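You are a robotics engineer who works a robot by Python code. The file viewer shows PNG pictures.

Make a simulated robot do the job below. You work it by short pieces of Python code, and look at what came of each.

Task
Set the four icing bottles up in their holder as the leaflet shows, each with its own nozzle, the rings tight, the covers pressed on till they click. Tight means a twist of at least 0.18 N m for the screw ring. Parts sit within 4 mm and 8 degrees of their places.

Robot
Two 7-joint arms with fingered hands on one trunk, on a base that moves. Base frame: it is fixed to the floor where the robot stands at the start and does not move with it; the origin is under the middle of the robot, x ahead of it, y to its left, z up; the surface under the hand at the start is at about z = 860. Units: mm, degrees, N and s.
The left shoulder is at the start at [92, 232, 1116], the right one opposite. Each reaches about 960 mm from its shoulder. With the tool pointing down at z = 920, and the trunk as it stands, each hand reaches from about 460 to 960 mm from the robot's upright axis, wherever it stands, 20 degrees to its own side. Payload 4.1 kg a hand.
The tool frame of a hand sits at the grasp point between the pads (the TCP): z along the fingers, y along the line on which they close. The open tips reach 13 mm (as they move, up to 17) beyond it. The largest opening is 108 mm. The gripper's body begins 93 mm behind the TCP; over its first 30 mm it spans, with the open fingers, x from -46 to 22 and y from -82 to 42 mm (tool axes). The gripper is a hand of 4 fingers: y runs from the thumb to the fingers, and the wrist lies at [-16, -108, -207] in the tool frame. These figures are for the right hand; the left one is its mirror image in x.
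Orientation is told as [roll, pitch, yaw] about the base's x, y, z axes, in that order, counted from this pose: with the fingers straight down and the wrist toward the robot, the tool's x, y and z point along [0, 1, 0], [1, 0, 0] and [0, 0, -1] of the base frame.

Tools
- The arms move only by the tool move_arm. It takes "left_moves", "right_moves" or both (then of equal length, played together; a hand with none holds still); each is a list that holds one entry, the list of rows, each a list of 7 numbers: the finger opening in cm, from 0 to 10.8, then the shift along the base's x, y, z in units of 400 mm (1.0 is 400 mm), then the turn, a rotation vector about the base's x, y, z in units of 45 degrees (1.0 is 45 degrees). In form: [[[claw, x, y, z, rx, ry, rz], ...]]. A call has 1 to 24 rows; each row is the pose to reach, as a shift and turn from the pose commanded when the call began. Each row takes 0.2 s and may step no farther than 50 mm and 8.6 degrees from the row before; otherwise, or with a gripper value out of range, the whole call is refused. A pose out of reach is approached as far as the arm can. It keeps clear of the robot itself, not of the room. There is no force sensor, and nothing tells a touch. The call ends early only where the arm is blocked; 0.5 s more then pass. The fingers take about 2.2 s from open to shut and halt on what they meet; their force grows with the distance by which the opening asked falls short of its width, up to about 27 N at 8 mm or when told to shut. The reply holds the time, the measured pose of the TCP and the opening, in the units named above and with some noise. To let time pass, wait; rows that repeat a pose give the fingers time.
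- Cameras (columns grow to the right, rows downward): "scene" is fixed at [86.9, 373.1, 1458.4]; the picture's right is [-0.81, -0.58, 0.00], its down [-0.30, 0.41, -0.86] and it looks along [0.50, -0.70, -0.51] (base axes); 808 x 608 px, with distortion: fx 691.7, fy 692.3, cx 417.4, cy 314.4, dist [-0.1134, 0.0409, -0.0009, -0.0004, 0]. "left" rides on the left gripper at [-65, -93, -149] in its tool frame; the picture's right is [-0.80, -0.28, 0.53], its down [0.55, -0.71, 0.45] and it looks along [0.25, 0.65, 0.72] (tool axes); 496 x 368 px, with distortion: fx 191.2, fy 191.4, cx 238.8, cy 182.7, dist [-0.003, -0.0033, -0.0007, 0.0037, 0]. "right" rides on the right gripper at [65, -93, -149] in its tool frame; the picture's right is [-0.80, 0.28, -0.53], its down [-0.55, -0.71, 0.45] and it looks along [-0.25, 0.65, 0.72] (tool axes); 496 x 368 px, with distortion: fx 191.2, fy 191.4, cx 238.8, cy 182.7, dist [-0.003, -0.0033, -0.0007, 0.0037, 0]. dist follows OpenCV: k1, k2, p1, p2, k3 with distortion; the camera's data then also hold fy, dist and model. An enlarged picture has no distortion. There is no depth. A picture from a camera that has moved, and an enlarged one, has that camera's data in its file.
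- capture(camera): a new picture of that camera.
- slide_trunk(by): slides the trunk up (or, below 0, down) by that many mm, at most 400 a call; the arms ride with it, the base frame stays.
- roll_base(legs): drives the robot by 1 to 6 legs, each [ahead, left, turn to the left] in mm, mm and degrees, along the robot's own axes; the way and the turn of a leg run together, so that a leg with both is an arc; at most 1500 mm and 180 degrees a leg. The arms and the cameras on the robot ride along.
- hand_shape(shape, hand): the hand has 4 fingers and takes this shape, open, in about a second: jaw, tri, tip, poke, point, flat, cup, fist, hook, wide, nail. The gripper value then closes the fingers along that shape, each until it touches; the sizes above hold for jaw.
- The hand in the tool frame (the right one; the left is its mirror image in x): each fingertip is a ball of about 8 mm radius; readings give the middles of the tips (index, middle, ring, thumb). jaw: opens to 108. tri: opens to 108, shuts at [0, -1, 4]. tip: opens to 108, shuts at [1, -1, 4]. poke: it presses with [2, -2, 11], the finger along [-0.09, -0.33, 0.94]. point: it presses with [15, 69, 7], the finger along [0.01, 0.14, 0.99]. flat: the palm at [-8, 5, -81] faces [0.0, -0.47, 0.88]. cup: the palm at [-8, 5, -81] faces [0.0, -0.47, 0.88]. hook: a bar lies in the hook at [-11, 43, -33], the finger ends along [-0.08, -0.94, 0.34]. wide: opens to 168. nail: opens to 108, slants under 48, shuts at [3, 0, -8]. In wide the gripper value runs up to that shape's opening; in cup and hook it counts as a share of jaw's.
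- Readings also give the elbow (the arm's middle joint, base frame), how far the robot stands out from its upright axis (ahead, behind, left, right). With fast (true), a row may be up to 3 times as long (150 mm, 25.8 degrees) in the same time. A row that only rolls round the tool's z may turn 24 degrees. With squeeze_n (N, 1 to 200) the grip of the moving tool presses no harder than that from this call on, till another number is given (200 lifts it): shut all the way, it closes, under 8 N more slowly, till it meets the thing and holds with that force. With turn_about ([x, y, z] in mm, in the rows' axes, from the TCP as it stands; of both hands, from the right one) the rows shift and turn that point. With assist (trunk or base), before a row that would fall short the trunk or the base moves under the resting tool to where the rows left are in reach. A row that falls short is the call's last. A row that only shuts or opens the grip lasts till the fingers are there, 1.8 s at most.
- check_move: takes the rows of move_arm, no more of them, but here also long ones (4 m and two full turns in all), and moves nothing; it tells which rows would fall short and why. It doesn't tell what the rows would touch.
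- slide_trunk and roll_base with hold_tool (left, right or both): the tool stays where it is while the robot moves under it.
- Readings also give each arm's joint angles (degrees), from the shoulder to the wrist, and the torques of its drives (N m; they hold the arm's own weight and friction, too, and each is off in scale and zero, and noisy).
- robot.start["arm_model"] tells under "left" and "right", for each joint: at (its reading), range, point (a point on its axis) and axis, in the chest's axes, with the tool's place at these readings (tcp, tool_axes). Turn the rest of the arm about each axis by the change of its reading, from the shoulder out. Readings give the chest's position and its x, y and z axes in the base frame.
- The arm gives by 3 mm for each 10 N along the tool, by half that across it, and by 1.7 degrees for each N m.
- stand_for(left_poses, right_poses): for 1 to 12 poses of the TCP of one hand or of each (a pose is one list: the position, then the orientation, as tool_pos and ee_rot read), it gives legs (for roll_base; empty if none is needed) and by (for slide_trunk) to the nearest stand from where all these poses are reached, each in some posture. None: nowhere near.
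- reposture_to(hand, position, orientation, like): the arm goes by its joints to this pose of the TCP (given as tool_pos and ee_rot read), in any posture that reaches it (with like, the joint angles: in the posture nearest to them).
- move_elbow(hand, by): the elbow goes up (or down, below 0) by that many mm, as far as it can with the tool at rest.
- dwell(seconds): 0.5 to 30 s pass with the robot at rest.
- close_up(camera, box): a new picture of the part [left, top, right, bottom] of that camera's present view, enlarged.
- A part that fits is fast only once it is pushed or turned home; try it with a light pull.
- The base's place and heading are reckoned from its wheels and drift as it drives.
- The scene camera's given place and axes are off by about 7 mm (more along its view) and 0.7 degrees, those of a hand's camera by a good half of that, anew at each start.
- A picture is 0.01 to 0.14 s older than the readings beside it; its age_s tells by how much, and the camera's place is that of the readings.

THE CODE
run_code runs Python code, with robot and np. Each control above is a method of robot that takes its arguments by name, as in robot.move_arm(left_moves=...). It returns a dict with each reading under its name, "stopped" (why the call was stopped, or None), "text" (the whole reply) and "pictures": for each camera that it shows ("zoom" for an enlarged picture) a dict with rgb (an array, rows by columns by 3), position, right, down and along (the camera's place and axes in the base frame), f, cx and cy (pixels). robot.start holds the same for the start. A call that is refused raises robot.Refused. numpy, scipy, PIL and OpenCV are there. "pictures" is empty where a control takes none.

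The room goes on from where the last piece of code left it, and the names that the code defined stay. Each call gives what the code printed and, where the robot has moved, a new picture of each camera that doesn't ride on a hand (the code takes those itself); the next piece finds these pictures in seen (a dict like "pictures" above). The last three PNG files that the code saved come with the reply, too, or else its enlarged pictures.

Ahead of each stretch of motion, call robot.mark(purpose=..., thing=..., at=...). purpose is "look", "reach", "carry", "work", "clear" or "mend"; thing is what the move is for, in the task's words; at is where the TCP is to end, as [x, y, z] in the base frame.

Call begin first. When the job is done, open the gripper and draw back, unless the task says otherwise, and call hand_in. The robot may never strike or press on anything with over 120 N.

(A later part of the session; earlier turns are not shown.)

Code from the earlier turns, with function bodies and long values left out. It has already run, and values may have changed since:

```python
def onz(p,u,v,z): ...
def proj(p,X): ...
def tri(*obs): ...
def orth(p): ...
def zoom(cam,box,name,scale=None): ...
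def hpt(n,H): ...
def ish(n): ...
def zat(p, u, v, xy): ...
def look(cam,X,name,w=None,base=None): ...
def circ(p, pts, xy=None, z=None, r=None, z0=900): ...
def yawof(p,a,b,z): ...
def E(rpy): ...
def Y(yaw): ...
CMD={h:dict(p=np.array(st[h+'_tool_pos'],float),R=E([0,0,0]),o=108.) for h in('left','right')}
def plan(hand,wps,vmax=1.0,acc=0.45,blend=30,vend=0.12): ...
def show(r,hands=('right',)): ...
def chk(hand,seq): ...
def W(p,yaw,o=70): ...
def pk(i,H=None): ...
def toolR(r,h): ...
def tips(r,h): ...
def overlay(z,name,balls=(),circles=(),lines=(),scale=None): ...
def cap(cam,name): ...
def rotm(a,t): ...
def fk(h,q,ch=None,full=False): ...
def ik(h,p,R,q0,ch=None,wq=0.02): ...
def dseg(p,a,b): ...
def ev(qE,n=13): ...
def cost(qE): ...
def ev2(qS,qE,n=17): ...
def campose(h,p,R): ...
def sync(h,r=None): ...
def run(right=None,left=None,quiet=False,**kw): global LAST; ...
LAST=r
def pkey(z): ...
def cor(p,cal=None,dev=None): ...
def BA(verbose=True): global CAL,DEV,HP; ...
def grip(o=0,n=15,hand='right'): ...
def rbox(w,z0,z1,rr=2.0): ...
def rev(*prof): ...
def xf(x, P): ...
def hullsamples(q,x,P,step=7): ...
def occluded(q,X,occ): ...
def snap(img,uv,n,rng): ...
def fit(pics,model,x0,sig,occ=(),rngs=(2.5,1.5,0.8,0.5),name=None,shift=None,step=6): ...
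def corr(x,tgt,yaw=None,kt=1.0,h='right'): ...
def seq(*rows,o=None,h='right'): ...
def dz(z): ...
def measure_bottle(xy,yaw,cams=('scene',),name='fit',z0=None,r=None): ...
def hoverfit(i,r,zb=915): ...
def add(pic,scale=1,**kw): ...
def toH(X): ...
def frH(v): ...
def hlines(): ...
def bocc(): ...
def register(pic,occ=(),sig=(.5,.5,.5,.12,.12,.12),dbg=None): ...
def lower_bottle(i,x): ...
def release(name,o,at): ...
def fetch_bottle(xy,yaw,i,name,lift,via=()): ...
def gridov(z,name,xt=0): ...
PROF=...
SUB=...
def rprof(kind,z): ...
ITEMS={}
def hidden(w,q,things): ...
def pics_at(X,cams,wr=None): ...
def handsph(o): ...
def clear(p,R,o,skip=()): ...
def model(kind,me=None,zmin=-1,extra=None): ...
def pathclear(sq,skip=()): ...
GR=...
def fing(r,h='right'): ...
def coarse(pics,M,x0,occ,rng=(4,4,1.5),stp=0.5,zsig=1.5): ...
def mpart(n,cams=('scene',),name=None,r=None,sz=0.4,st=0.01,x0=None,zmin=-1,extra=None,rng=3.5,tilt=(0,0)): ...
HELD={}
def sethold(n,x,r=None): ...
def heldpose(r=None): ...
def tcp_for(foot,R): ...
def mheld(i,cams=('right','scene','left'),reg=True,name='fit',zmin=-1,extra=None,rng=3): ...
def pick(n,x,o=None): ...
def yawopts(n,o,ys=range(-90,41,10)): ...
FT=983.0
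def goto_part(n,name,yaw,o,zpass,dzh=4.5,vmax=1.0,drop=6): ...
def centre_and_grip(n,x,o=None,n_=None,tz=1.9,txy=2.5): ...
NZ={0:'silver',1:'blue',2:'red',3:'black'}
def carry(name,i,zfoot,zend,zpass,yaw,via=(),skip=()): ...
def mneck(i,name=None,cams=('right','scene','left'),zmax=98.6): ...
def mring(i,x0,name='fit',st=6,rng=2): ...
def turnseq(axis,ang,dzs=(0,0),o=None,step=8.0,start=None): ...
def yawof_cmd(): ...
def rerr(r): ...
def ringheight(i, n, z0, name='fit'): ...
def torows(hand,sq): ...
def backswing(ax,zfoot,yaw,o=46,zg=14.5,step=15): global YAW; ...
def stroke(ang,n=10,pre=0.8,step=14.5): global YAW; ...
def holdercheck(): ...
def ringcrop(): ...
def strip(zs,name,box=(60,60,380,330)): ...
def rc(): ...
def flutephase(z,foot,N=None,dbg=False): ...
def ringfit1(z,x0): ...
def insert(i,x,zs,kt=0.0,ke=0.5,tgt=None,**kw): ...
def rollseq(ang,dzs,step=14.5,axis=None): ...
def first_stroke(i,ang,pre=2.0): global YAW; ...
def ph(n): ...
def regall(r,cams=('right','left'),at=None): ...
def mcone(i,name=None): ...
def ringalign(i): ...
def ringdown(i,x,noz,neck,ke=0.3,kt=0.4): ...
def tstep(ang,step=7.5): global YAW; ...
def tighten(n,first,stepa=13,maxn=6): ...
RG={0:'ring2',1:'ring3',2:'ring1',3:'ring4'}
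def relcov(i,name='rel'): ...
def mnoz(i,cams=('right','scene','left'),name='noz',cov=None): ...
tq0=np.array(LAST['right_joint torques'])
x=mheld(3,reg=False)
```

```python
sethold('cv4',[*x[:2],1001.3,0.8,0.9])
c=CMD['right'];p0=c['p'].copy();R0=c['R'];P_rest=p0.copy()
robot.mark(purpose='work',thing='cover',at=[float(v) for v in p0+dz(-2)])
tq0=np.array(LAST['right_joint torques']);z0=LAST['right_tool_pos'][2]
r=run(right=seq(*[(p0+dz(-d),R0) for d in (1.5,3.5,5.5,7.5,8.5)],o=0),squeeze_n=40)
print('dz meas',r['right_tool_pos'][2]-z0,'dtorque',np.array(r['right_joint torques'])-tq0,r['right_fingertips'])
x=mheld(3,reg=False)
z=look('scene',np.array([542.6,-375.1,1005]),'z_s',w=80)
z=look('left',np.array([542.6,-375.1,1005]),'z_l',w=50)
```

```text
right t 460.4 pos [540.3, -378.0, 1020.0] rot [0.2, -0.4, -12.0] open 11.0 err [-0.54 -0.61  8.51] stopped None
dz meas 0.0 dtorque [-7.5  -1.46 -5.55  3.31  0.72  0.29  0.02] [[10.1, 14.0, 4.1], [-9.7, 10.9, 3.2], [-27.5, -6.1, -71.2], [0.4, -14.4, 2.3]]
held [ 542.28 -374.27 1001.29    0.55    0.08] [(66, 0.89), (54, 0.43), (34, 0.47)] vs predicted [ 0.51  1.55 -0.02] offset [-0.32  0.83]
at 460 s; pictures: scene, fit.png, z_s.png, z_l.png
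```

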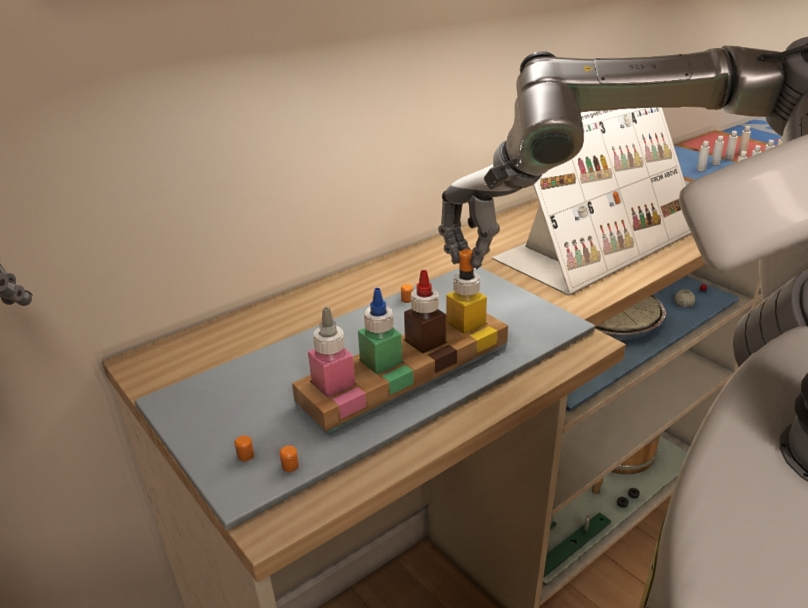

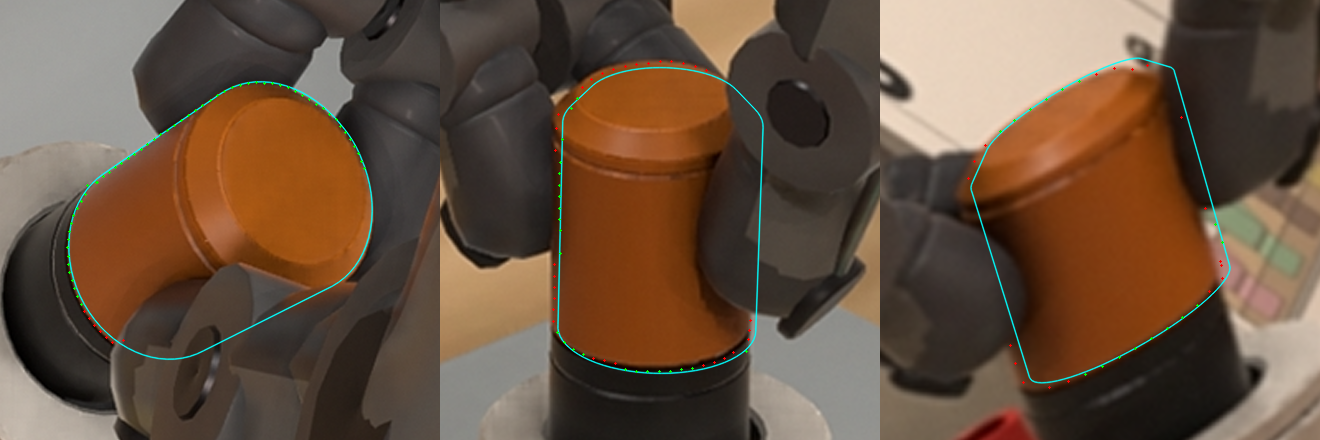

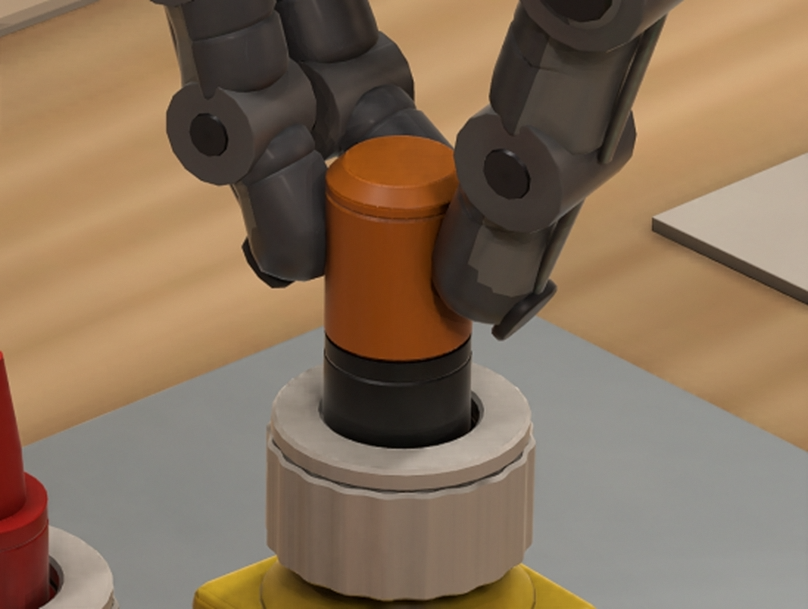

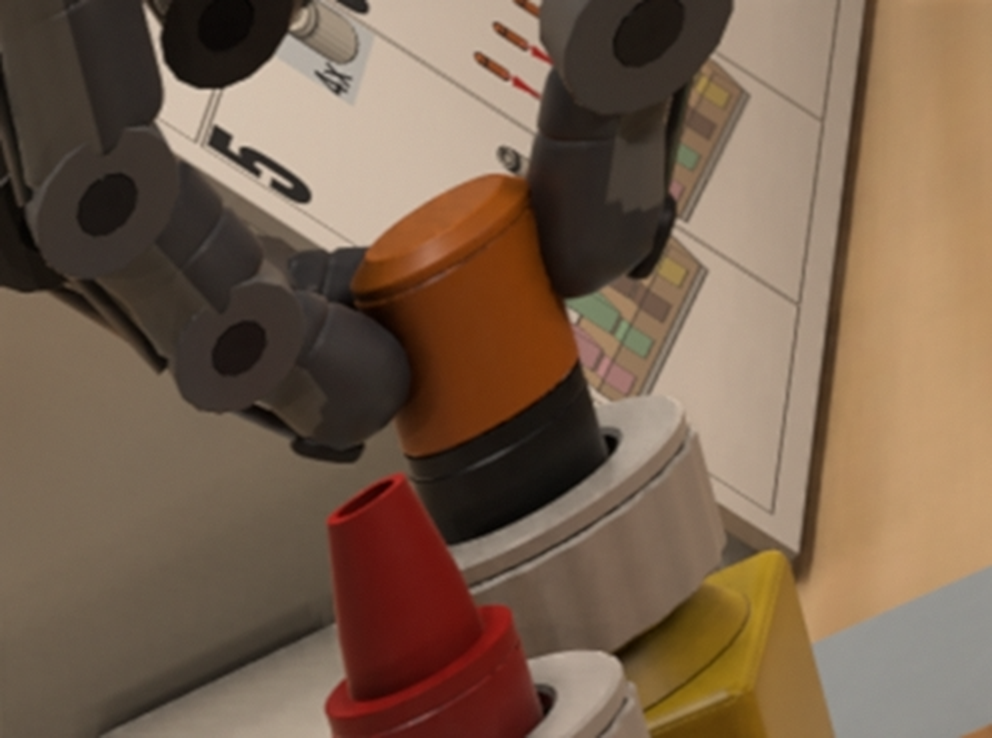

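```python
def ringz(i,z0,cams=('scene','left','right'),name=None):
    n=RG[i];ITEMS[n]=('ring',np.array([*ITEMS['b%d'%i][1][:2],z0]))
    x_,info=mpart(n,cams,sz=1.2,st=0.01,rng=1.5,name=name);print('ring',x_[:3],info);return x_
xr0=ringz(3,969.2,('scene','left'))
r=run(right=seq(*[(p0+dz(d),R0) for d in (-4,0,3,5)],o=0))
print('dz meas',r['right_tool_pos'][2]-z0,'dtorque',np.array(r['right_joint torques'])-tq0,r['right_fingertips'])
z=look('scene',np.array([542.6,-375.1,1005]),'z_s',w=80)
z=look('left',np.array([542.6,-375.1,1005]),'z_l',w=50)
```

```text
ring [ 542.52 -374.76  968.8 ] [(152, 0.74), (57, 0.7)]
right t 461.7 pos [541.9, -378.6, 1024.4] rot [0.3, 0.0, -12.0] open 8.6 err [ 1.06 -1.21 -0.59] stopped None
dz meas 4.400000000000091 dtorque [ 1.62 -0.06  2.14 -1.13 -0.27 -0.35  0.1 ] [[4.2, 19.1, 5.7], [-10.3, 1.1, 0.9], [-27.5, -6.1, -71.2], [1.3, -9.9, 1.6]]
at 462 s; pictures: scene, z_s.png, z_l.png
```

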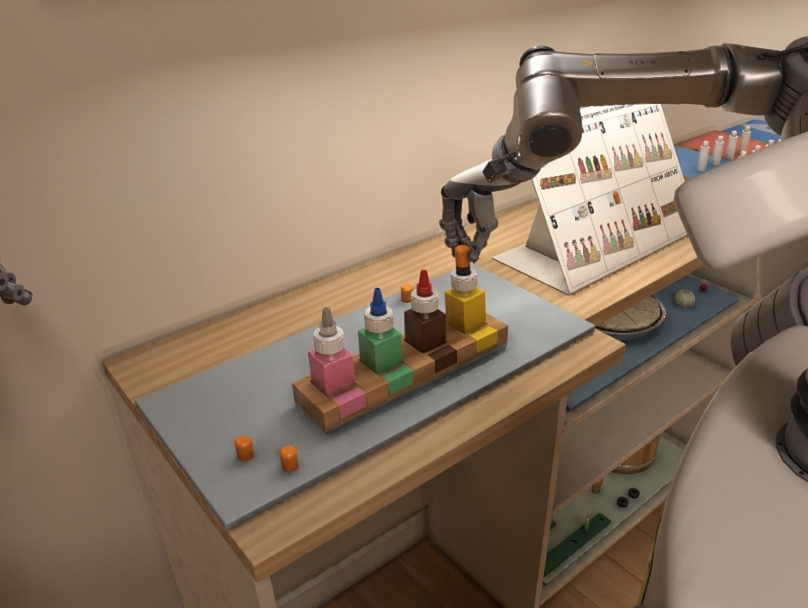

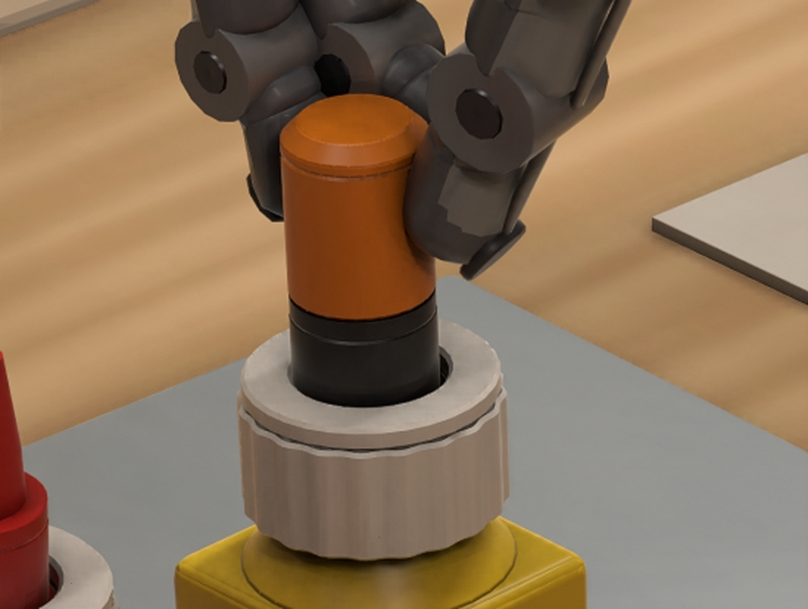

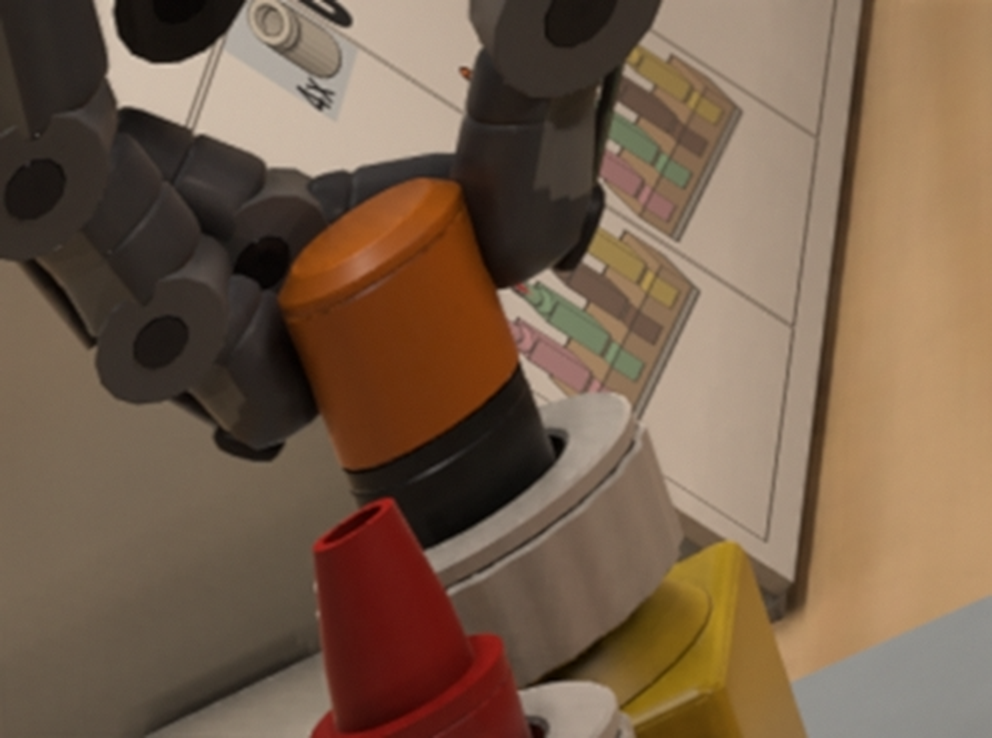

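```python
r=run(right=seq(*[(p0+dz(d),R0) for d in (3,1,-0.3)],o=0),squeeze_n=10)
print('dz meas',r['right_tool_pos'][2]-z0,'dtorque',np.array(r['right_joint torques'])-tq0,r['right_fingertips'])
z=look('scene',np.array([542.6,-375.1,1005]),'z_s',w=80)
z=look('right',np.array([542.6,-375.1,1005]),'z_r',w=110)
```

```text
right t 462.9 pos [541.3, -379.4, 1020.5] rot [0.2, 0.0, -12.0] open 6.7 err [ 0.46 -2.01  0.81] stopped None
dz meas 0.5 dtorque [-0.17 -0.33  0.84  0.49 -0.31 -0.45 -0.07] [[11.1, 16.9, 4.4], [-10.3, 1.1, 0.9], [-27.5, -6.1, -71.2], [0.1, -11.9, 2.4]]
at 463 s; pictures: scene, z_s.png, z_r.png
```

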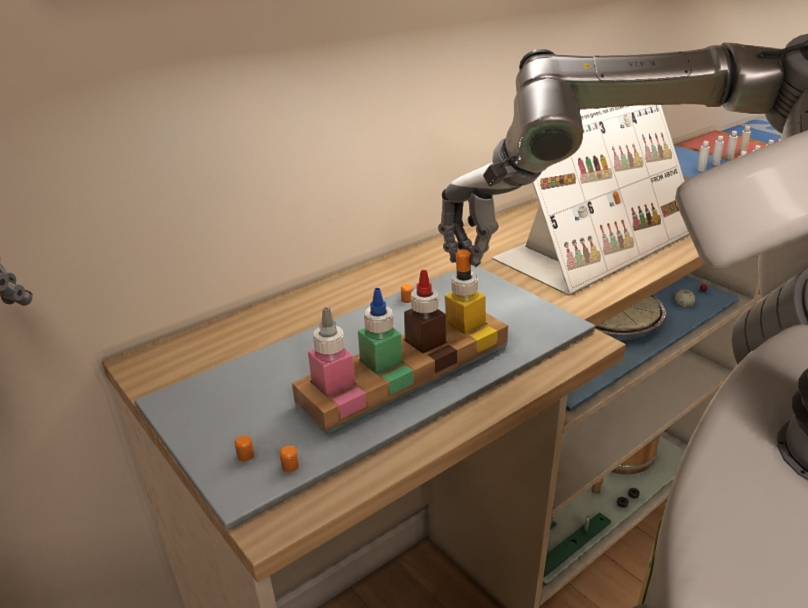

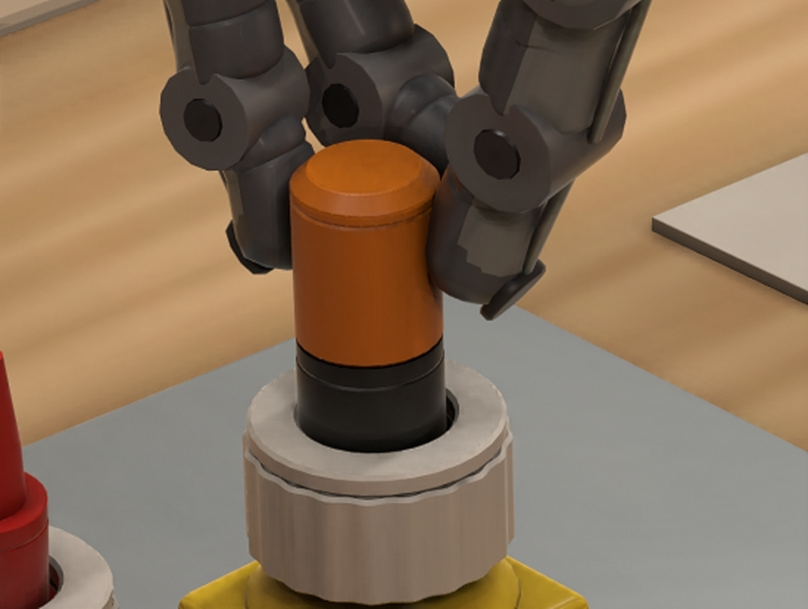

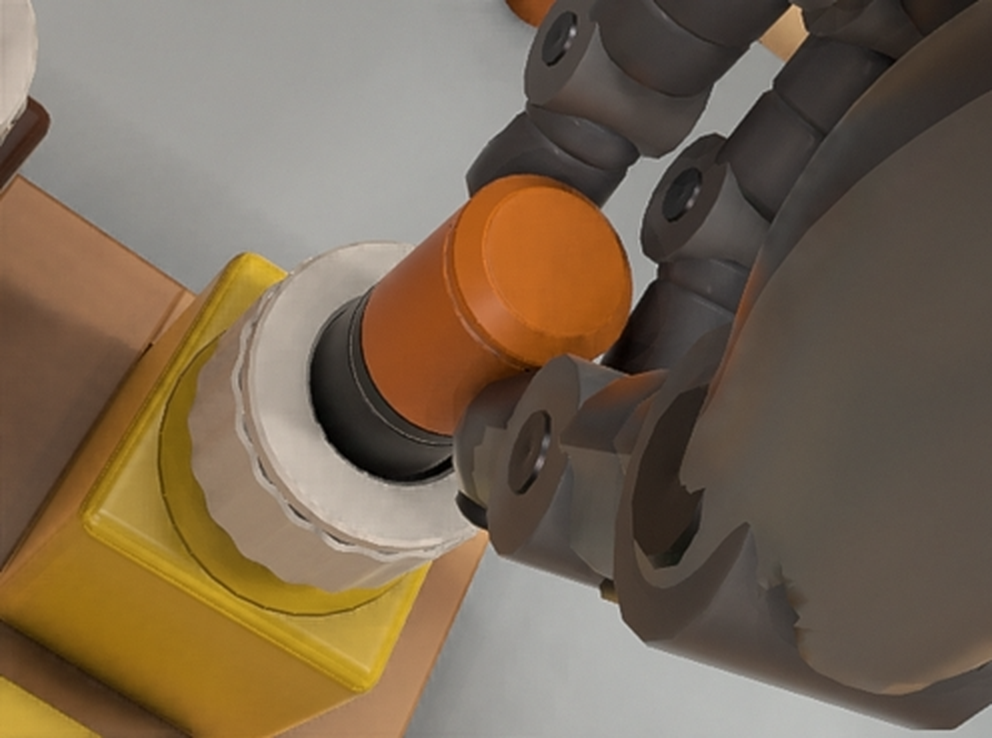

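```python
r=release('cover',40,[541,-377,1056])
print(r['right_opening'],r['right_tool_pos'])
z=look('scene',np.array([542.6,-375.1,1005]),'z_s',w=80)
ITEMS['cv4']=('cover',np.array([542.6,-375.3,1001]))
xr=ringz(3,969.2,('scene','left'))
xc,info=mpart('cv4',('scene','left'),sz=1.2,st=1.5,name='fit');print(xc,info)
holdercheck()
```

```text
39.7 [540.4, -378.9, 1019.0]
ring [ 542.66 -377.55  967.34] [(137, 0.58), (43, 0.65)]
[ 543.65 -377.89 1000.35    0.14    0.16    0.  ] [(78, 0.92), (49, 0.49)]
holder shift at both ends [array([0.49, 0.16]), array([0.36, 0.11])] (380, 0.97)
at 464 s; pictures: scene, z_s.png, fit.png
```

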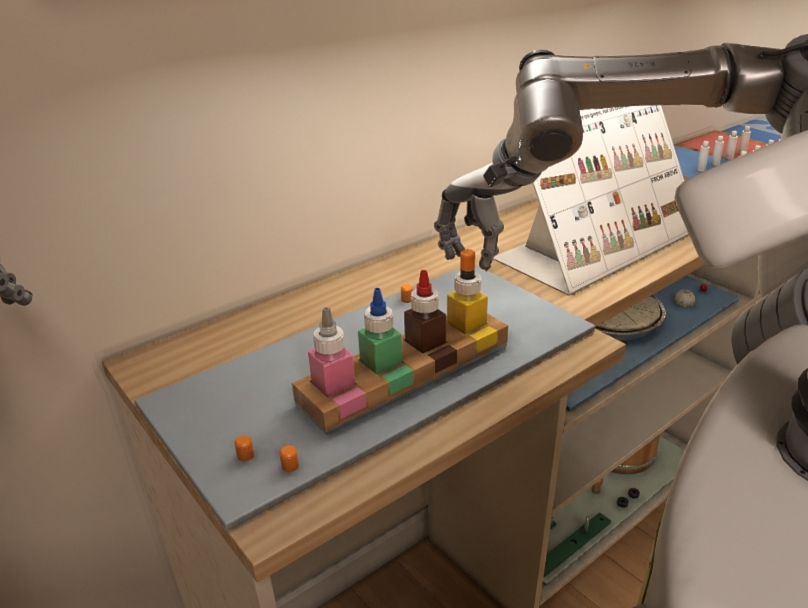

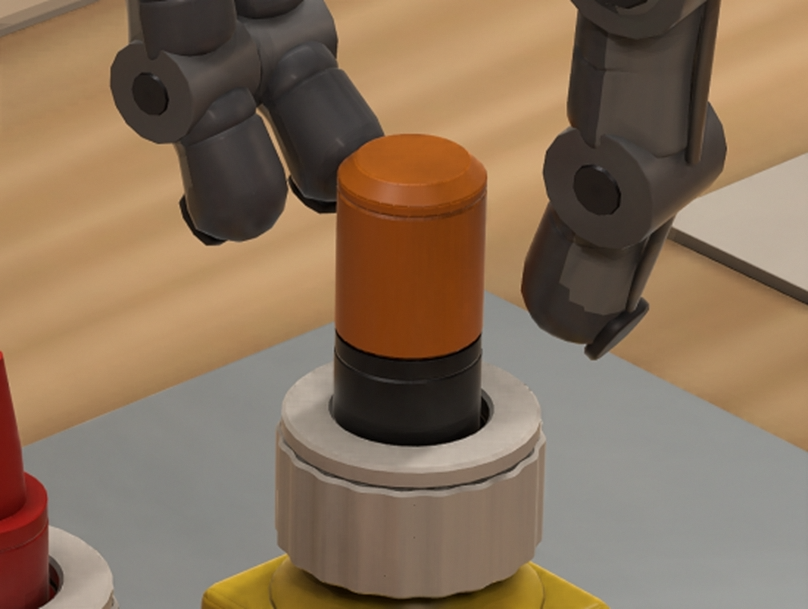

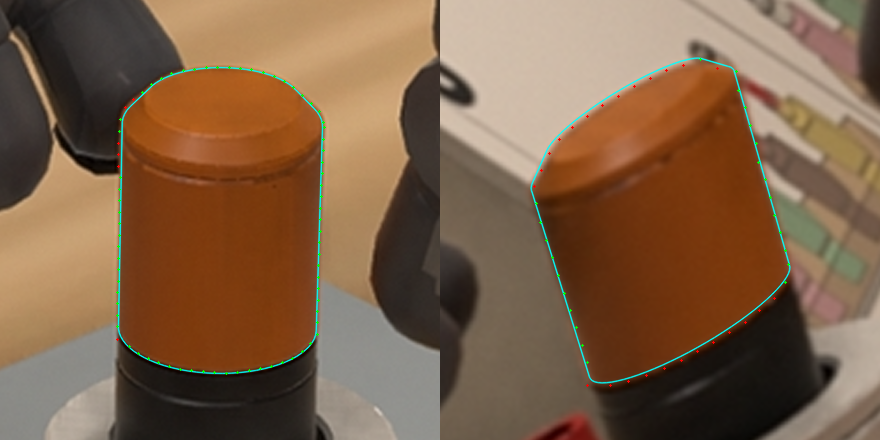

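```python
ITEMS['cv4']=('cover',np.array([543.3,-376.8,1000.8]));ITEMS['ring4']=('ring',np.array([542.7,-376.6,969.2]))
for n in ('cv3','cv1','cv2'):
    x_,info=mpart(n,('scene',),sz=0.01);print(n,x_[:3],info,x_[:3]-ITEMS[n][1])
    if info[0][1]>0.8 and n!='cv3': ITEMS[n]=('cover',x_[:3].copy())
print(yawopts('cv3',33))
x=goto_part('cv3','cover',-5,33,1056,drop=2)
```

```text
cv3 [ 692.97 -430.36  874.21] [(51, 1.0)] [-2.33  3.04 -0.  ]
cv1 [630.55  -9.99 874.21] [(89, 1.0)] [-0.95  0.71 -0.  ]
cv2 [572.53 -28.98 874.21] [(90, 1.0)] [-0.07  0.52 -0.  ]
[(-90, 74.0, 'red'), (-80, 56.6, 'red'), (-70, 42.5, 'red'), (-60, 33.8, 'red'), (-50, 29.4, 'cv4'), (-40, 17.8, 'cv4'), (-30, 12.6, 'cv4'), (-20, 14.6, 'cv4'), (-10, 23.4, 'cv4'), (0, 29.8, 'cv4'), (10, 20.7, 'cv4'), (20, 21.2, 'cv4'), (30, 31.0, 'cv4'), (40, 46.7, 'cv4')]
clear ((16.5, 'cv4'), 0) (30.5, 'cv4')
right t 467.2 pos [694.9, -434.3, 896.3] rot [0.0, 0.0, -5.1] open 33.0 err [ 0.3  -0.96 -0.41] stopped None
[98.5, 80.1, -114.2, 83.3, -85.9, 35.0, -149.2]
cv3 [ 694.49 -432.78  874.21] [(84, 0.99)] moved [-0.81  0.62  0.  ]
at 467 s; pictures: scene, fit.png
```

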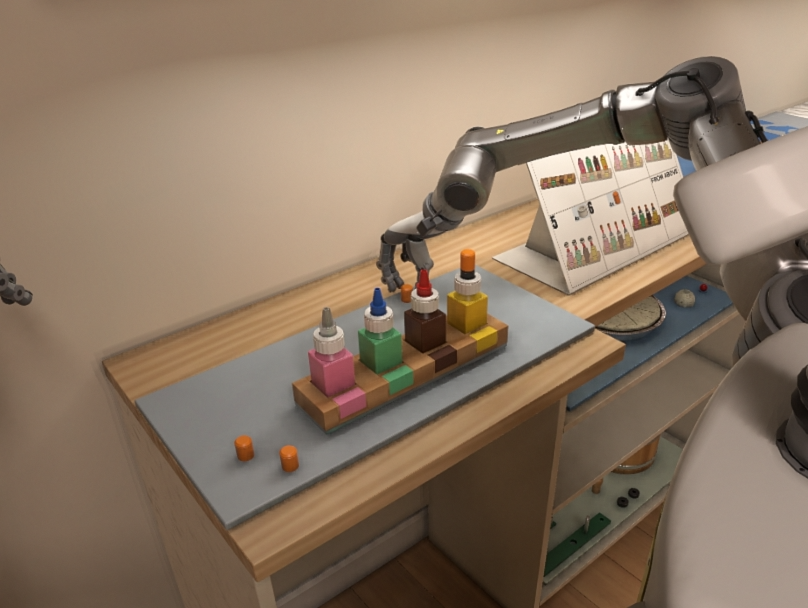

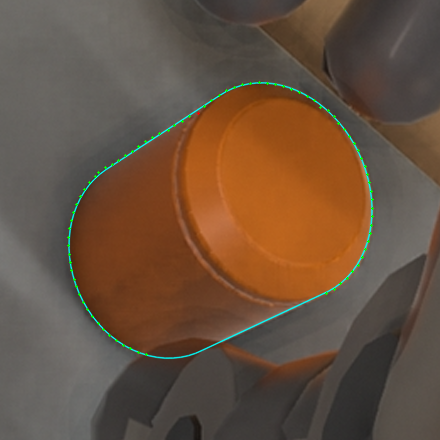

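```python
GR['cover']['off']=(-0.3,0.7)
r=pick('cv3',x,o=31)
x_,info=mpart('cv3',('right',),sz=0.01,name='fit');print(x_[:3],info)
sethold('cv3',[*x_[:3],0,0]);print(HELD)
```

```text
right t 467.8 pos [695.1, -432.3, 891.9] rot [0.0, -0.1, -5.1] open 31.8 err [ 1.38 -0.21 -0.39] stopped None
left over [-1.28 -0.12  0.31]
right t 469.1 pos [695.1, -432.3, 892.2] rot [0.0, -0.1, -5.1] open 13.6 err [ 1.38 -0.21 -0.09] stopped None
[[8.8, 11.6, 4.3], [-9.2, 12.6, 4.2], [-27.4, -7.3, -59.5], [-1.2, -18.1, 3.0]]
[ 690.6  -431.08  874.21] [(62, 0.97)]
{'n': 'cv3', 'loc': array([ 0.82, -4.62, 17.98]), 'ax': array([ 0.,  0., -1.])}
at 469 s; pictures: scene, fit.png
```

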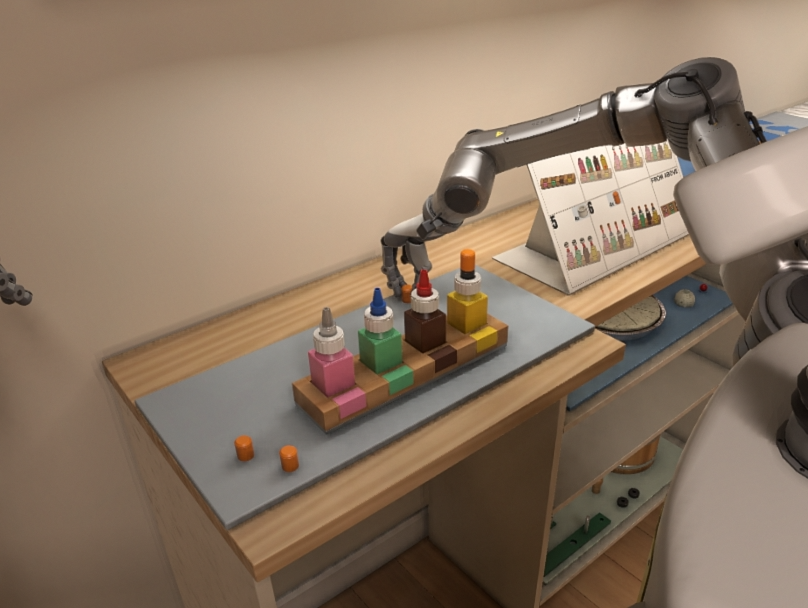

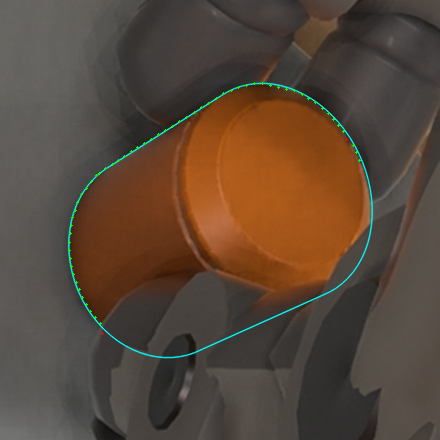

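```python
x_,info=mpart('cv3',('right',),sz=1.2,st=3,name='fit',x0=[692.5,-432,874.2]);print(x_[:5],info)
z=look('right',ITEMS['cv3'][1]+dz(12),'z_r',w=110)
z=look('scene',ITEMS['cv3'][1]+dz(12),'z_s',w=80)
```

```text
[ 690.92 -431.21  874.07   -0.77   -1.17] [(58, 0.98)]
at 469 s; pictures: fit.png, z_r.png, z_s.png
```

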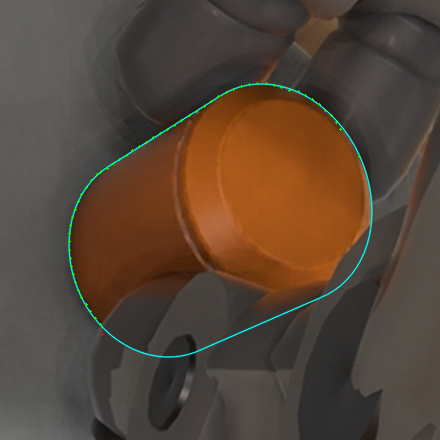

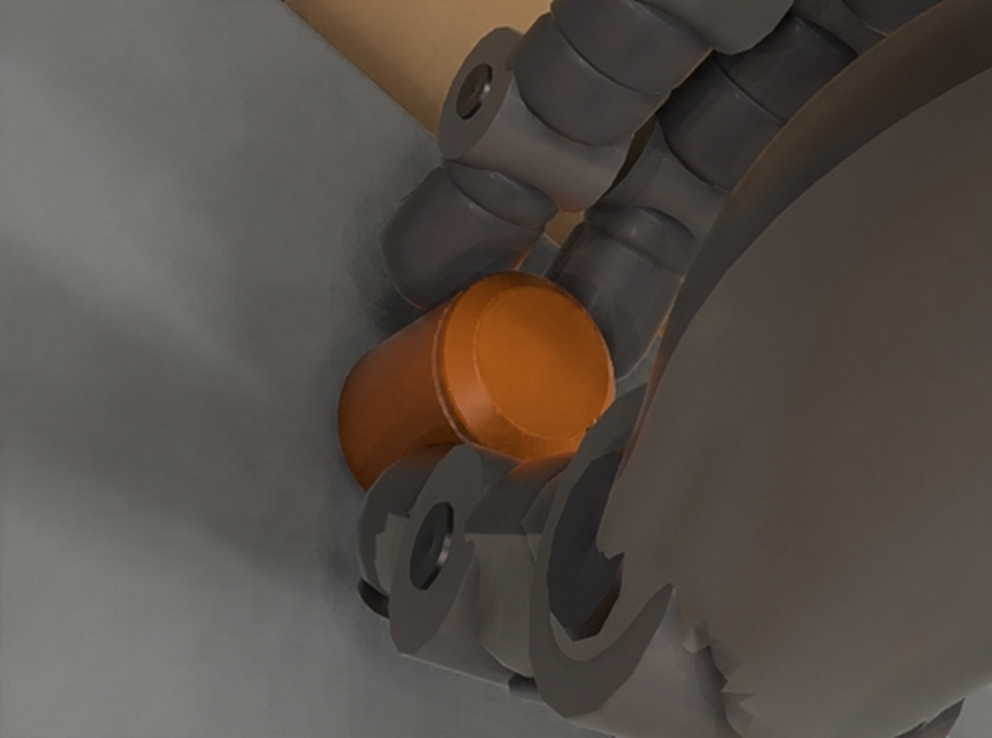

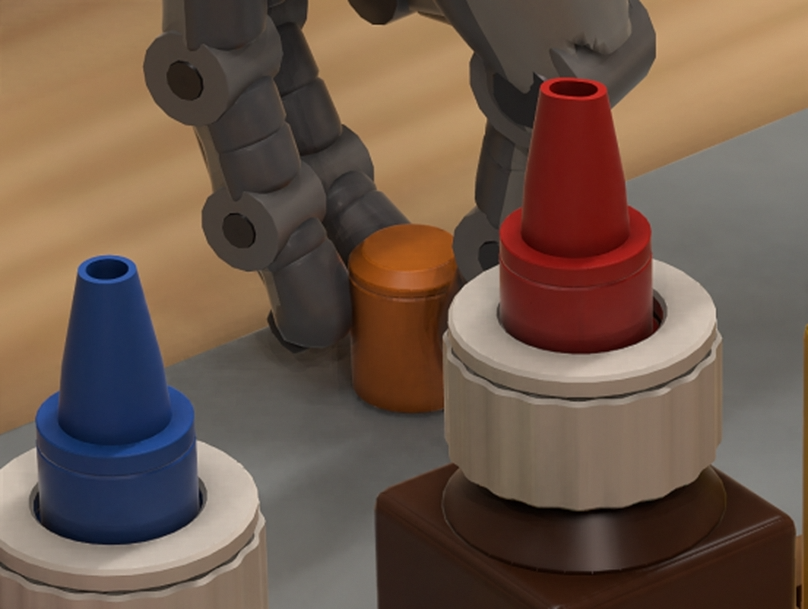

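```python
HELD['loc']=np.array([0.2,-2.8,18.0]);HELD['ax']=np.array([0,0,-1.])
r=carry('cover',2,1026,1000.3,1036,-10,skip=('red',))
x=mheld(2)
def diffcov(i,x):
    n=HELD['n'];A=np.zeros((2,2));b=np.zeros(2);out={}
    for cam in ('scene','left','right'):
        ITEMS[n]=('cover',x[:3].copy())
        xc,ic=mpart(n,(cam,),sz=0.2,st=0.01,tilt=x[3:5],rng=2)
        xn=mnoz(i,(cam,),name=None)
        d=xc[:2]-xn[:2];out[cam]=d;print(cam,'cover',xc[:3],ic,'diff',d)
    d=np.average([out[c] for c in ('scene','left','right')],axis=0,weights=[1,.7,1.3]);print('diff',d);return d
d=diffcov(2,x)
z=look('scene',np.array([*ITEMS['b2'][1][:2],1020]),'z_s',w=80)
```

```text
clear ((35.3, 'cp4'), 10)
right t 472.0 pos [568.1, -302.7, 1044.3] rot [0.2, 0.0, -10.2] open 12.3 err [ 0.68 -1.72  0.3 ] stopped None
[124.0, 86.7, -110.6, 112.8, -94.5, 63.5, -118.4] 12.3
[('right', (array([ 0.39,  0.39,  0.3 ,  0.04,  0.23, -0.09]), 302, 0.7)), ('left', (array([ 0.6 , -0.59,  0.24,  0.13,  0.05,  0.02]), 371, 0.53))]
held [ 566.79 -301.95 1025.48    1.63    1.17] [(59, 0.98), (50, 0.46), (35, 0.66)] vs predicted [ 1.4  -0.01 -0.82] offset [ 2.09 -1.65]
nozzle ('scene',) [ 565.65 -301.43  983.07] [(56, 0.91)]
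scene cover [ 567.68 -302.05 1025.47] [(49, 0.98)] diff [ 2.03 -0.61]
nozzle ('left',) [ 564.36 -301.64  983.07] [(33, 0.88)]
left cover [ 566.32 -302.59 1025.43] [(35, 0.89)] diff [ 1.96 -0.95]
nozzle ('right',) [ 564.73 -301.22  983.01] [(33, 0.82)]
right cover [ 566.67 -301.98 1025.51] [(59, 1.0)] diff [ 1.94 -0.75]
diff [ 1.97 -0.75]
at 472 s; pictures: scene, fit.png, z_s.png
```

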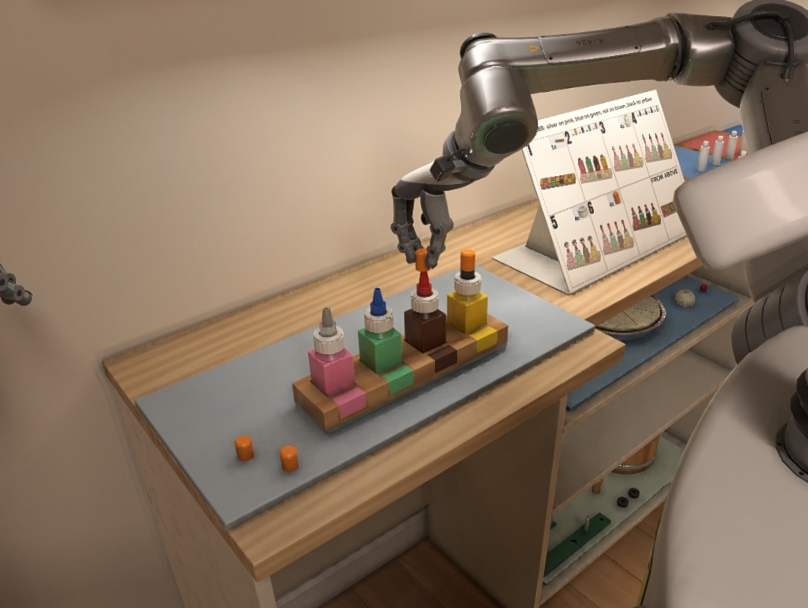

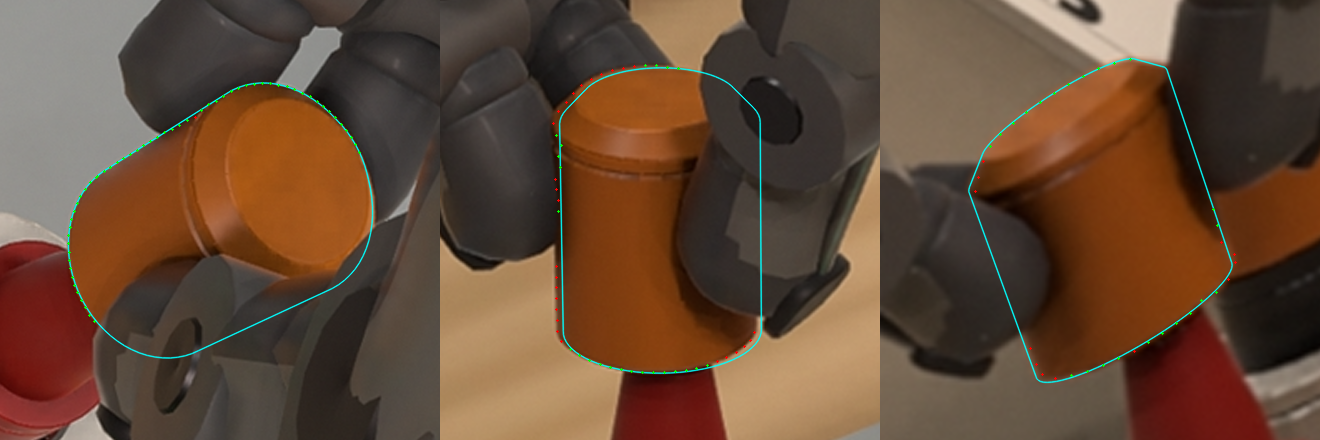

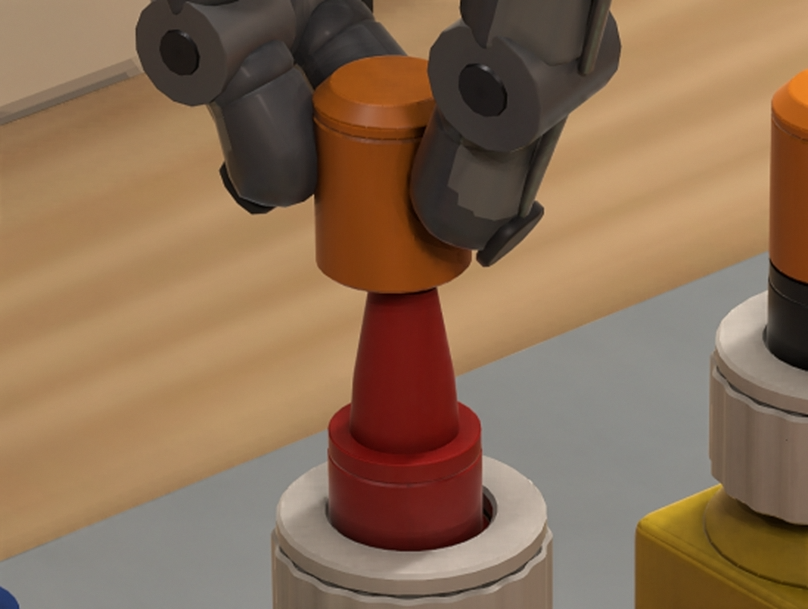

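```python
x=np.r_[x[:3],0.8,0.6,0]
r=insert(2,x,[1019,1011,1005,1002],kt=0.0,ke=0.5,tgt=np.r_[x[:2]-d,0])
x=mheld(2,reg=False)
print(r['right_fingertips'])
z=look('scene',np.array([*ITEMS['b2'][1][:2],1005]),'z_s',w=80)
z=look('left',np.array([*ITEMS['b2'][1][:2],1005]),'z_l',w=50)
```

```text
right t 473.3 pos [566.3, -302.0, 1020.5] rot [0.2, 0.0, -10.2] open 12.3 err [ 0.51 -0.91 -0.17] stopped None
err change [-0.16  0.81 -0.47] torques [15.0, -4.12, 8.72, -4.58, 0.37, -0.37, 0.23]
held [ 565.45 -300.19 1001.71    2.91    2.25] [(60, 0.98), (49, 0.35), (33, 0.42)] vs predicted [0.47 1.06 0.03] offset [0.75 0.11]
[[8.8, 11.6, 4.3], [-10.2, 11.2, 3.3], [-26.8, -4.0, -70.7], [-0.4, -17.1, 3.7]]
at 473 s; pictures: scene, fit.png, z_s.png, z_l.png
```

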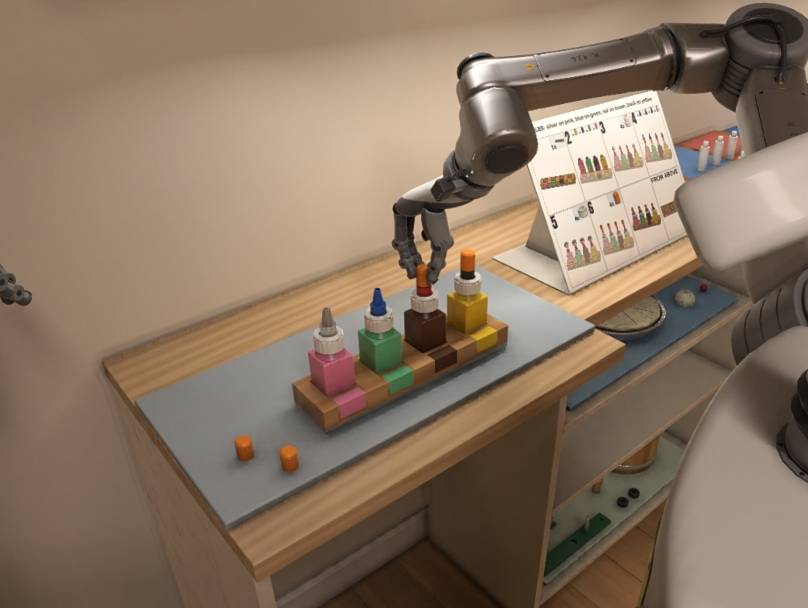

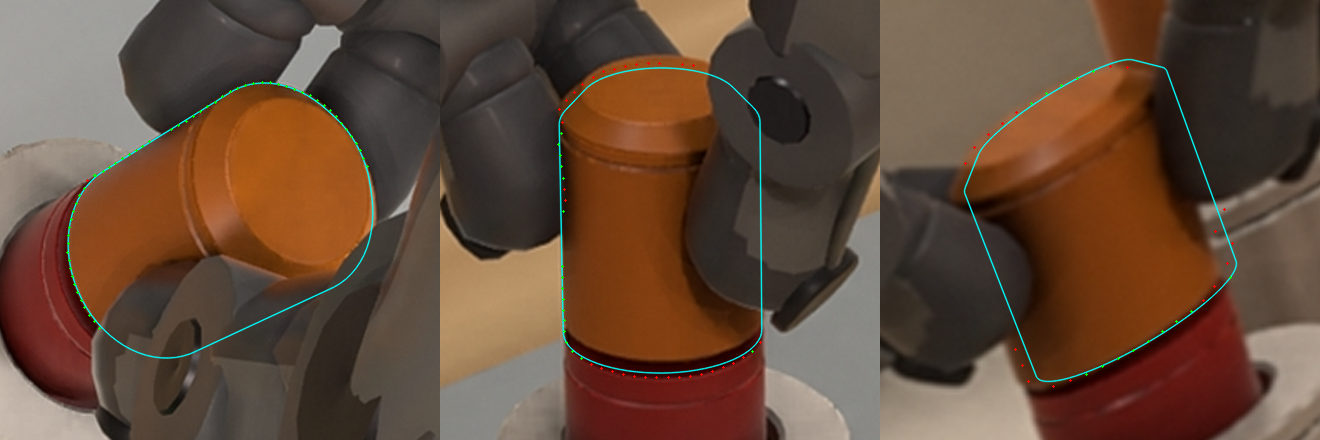

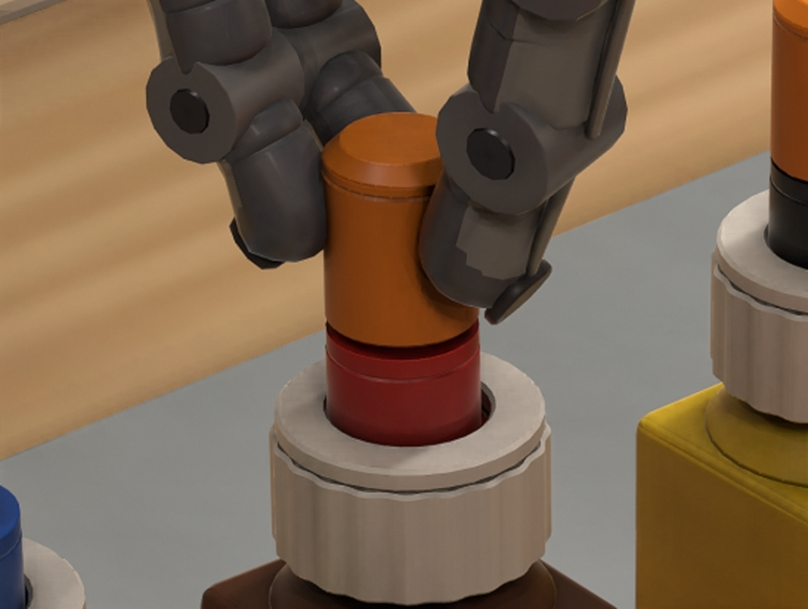

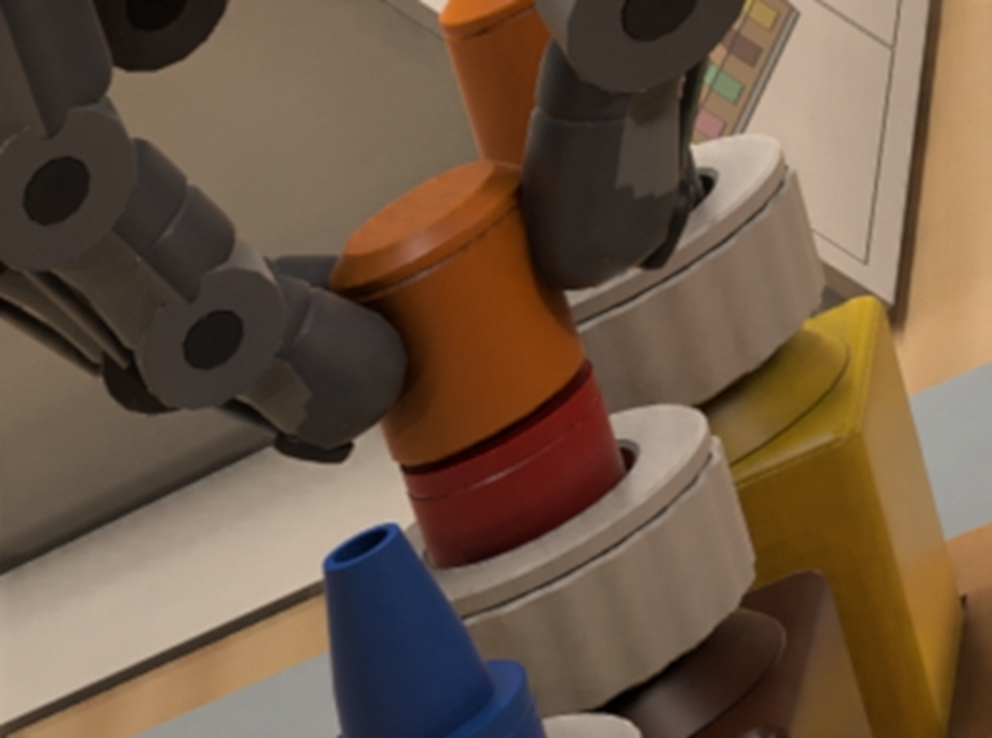

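```python
def press(i,ds=(1.5,3.5,5.5,7.5,9),n=18):
    global p0,R0,tq0,z0
    c=CMD['right'];p0=c['p'].copy();R0=c['R']
    robot.mark(purpose='work',thing='cover',at=[float(v) for v in p0+dz(-2)])
    tq0=np.array(LAST['right_joint torques']);z0=LAST['right_tool_pos'][2]
    r=run(right=seq(*[(p0+dz(-d),R0) for d in ds],o=0),squeeze_n=n)
    print('dz meas',r['right_tool_pos'][2]-z0,'dtorque',np.array(r['right_joint torques'])-tq0,r['right_fingertips'])
    look('scene',np.array([*ITEMS['b%d'%i][1][:2],1005]),'z_s',w=80)
    look('left',np.array([*ITEMS['b%d'%i][1][:2],1005]),'z_l',w=50)
    return r
r=press(2)
```

```text
right t 474.8 pos [566.6, -301.7, 1018.9] rot [0.3, -0.3, -10.2] open 13.1 err [ 0.81 -0.61  7.23] stopped None
dz meas -1.6000000000000227 dtorque [-6.12 -1.62 -4.63  2.3   0.66  0.5  -0.04] [[8.8, 11.6, 4.3], [-9.3, 11.1, 2.6], [-26.8, -4.0, -70.7], [-0.4, -17.1, 3.7]]
at 475 s; pictures: scene, z_s.png, z_l.png
```

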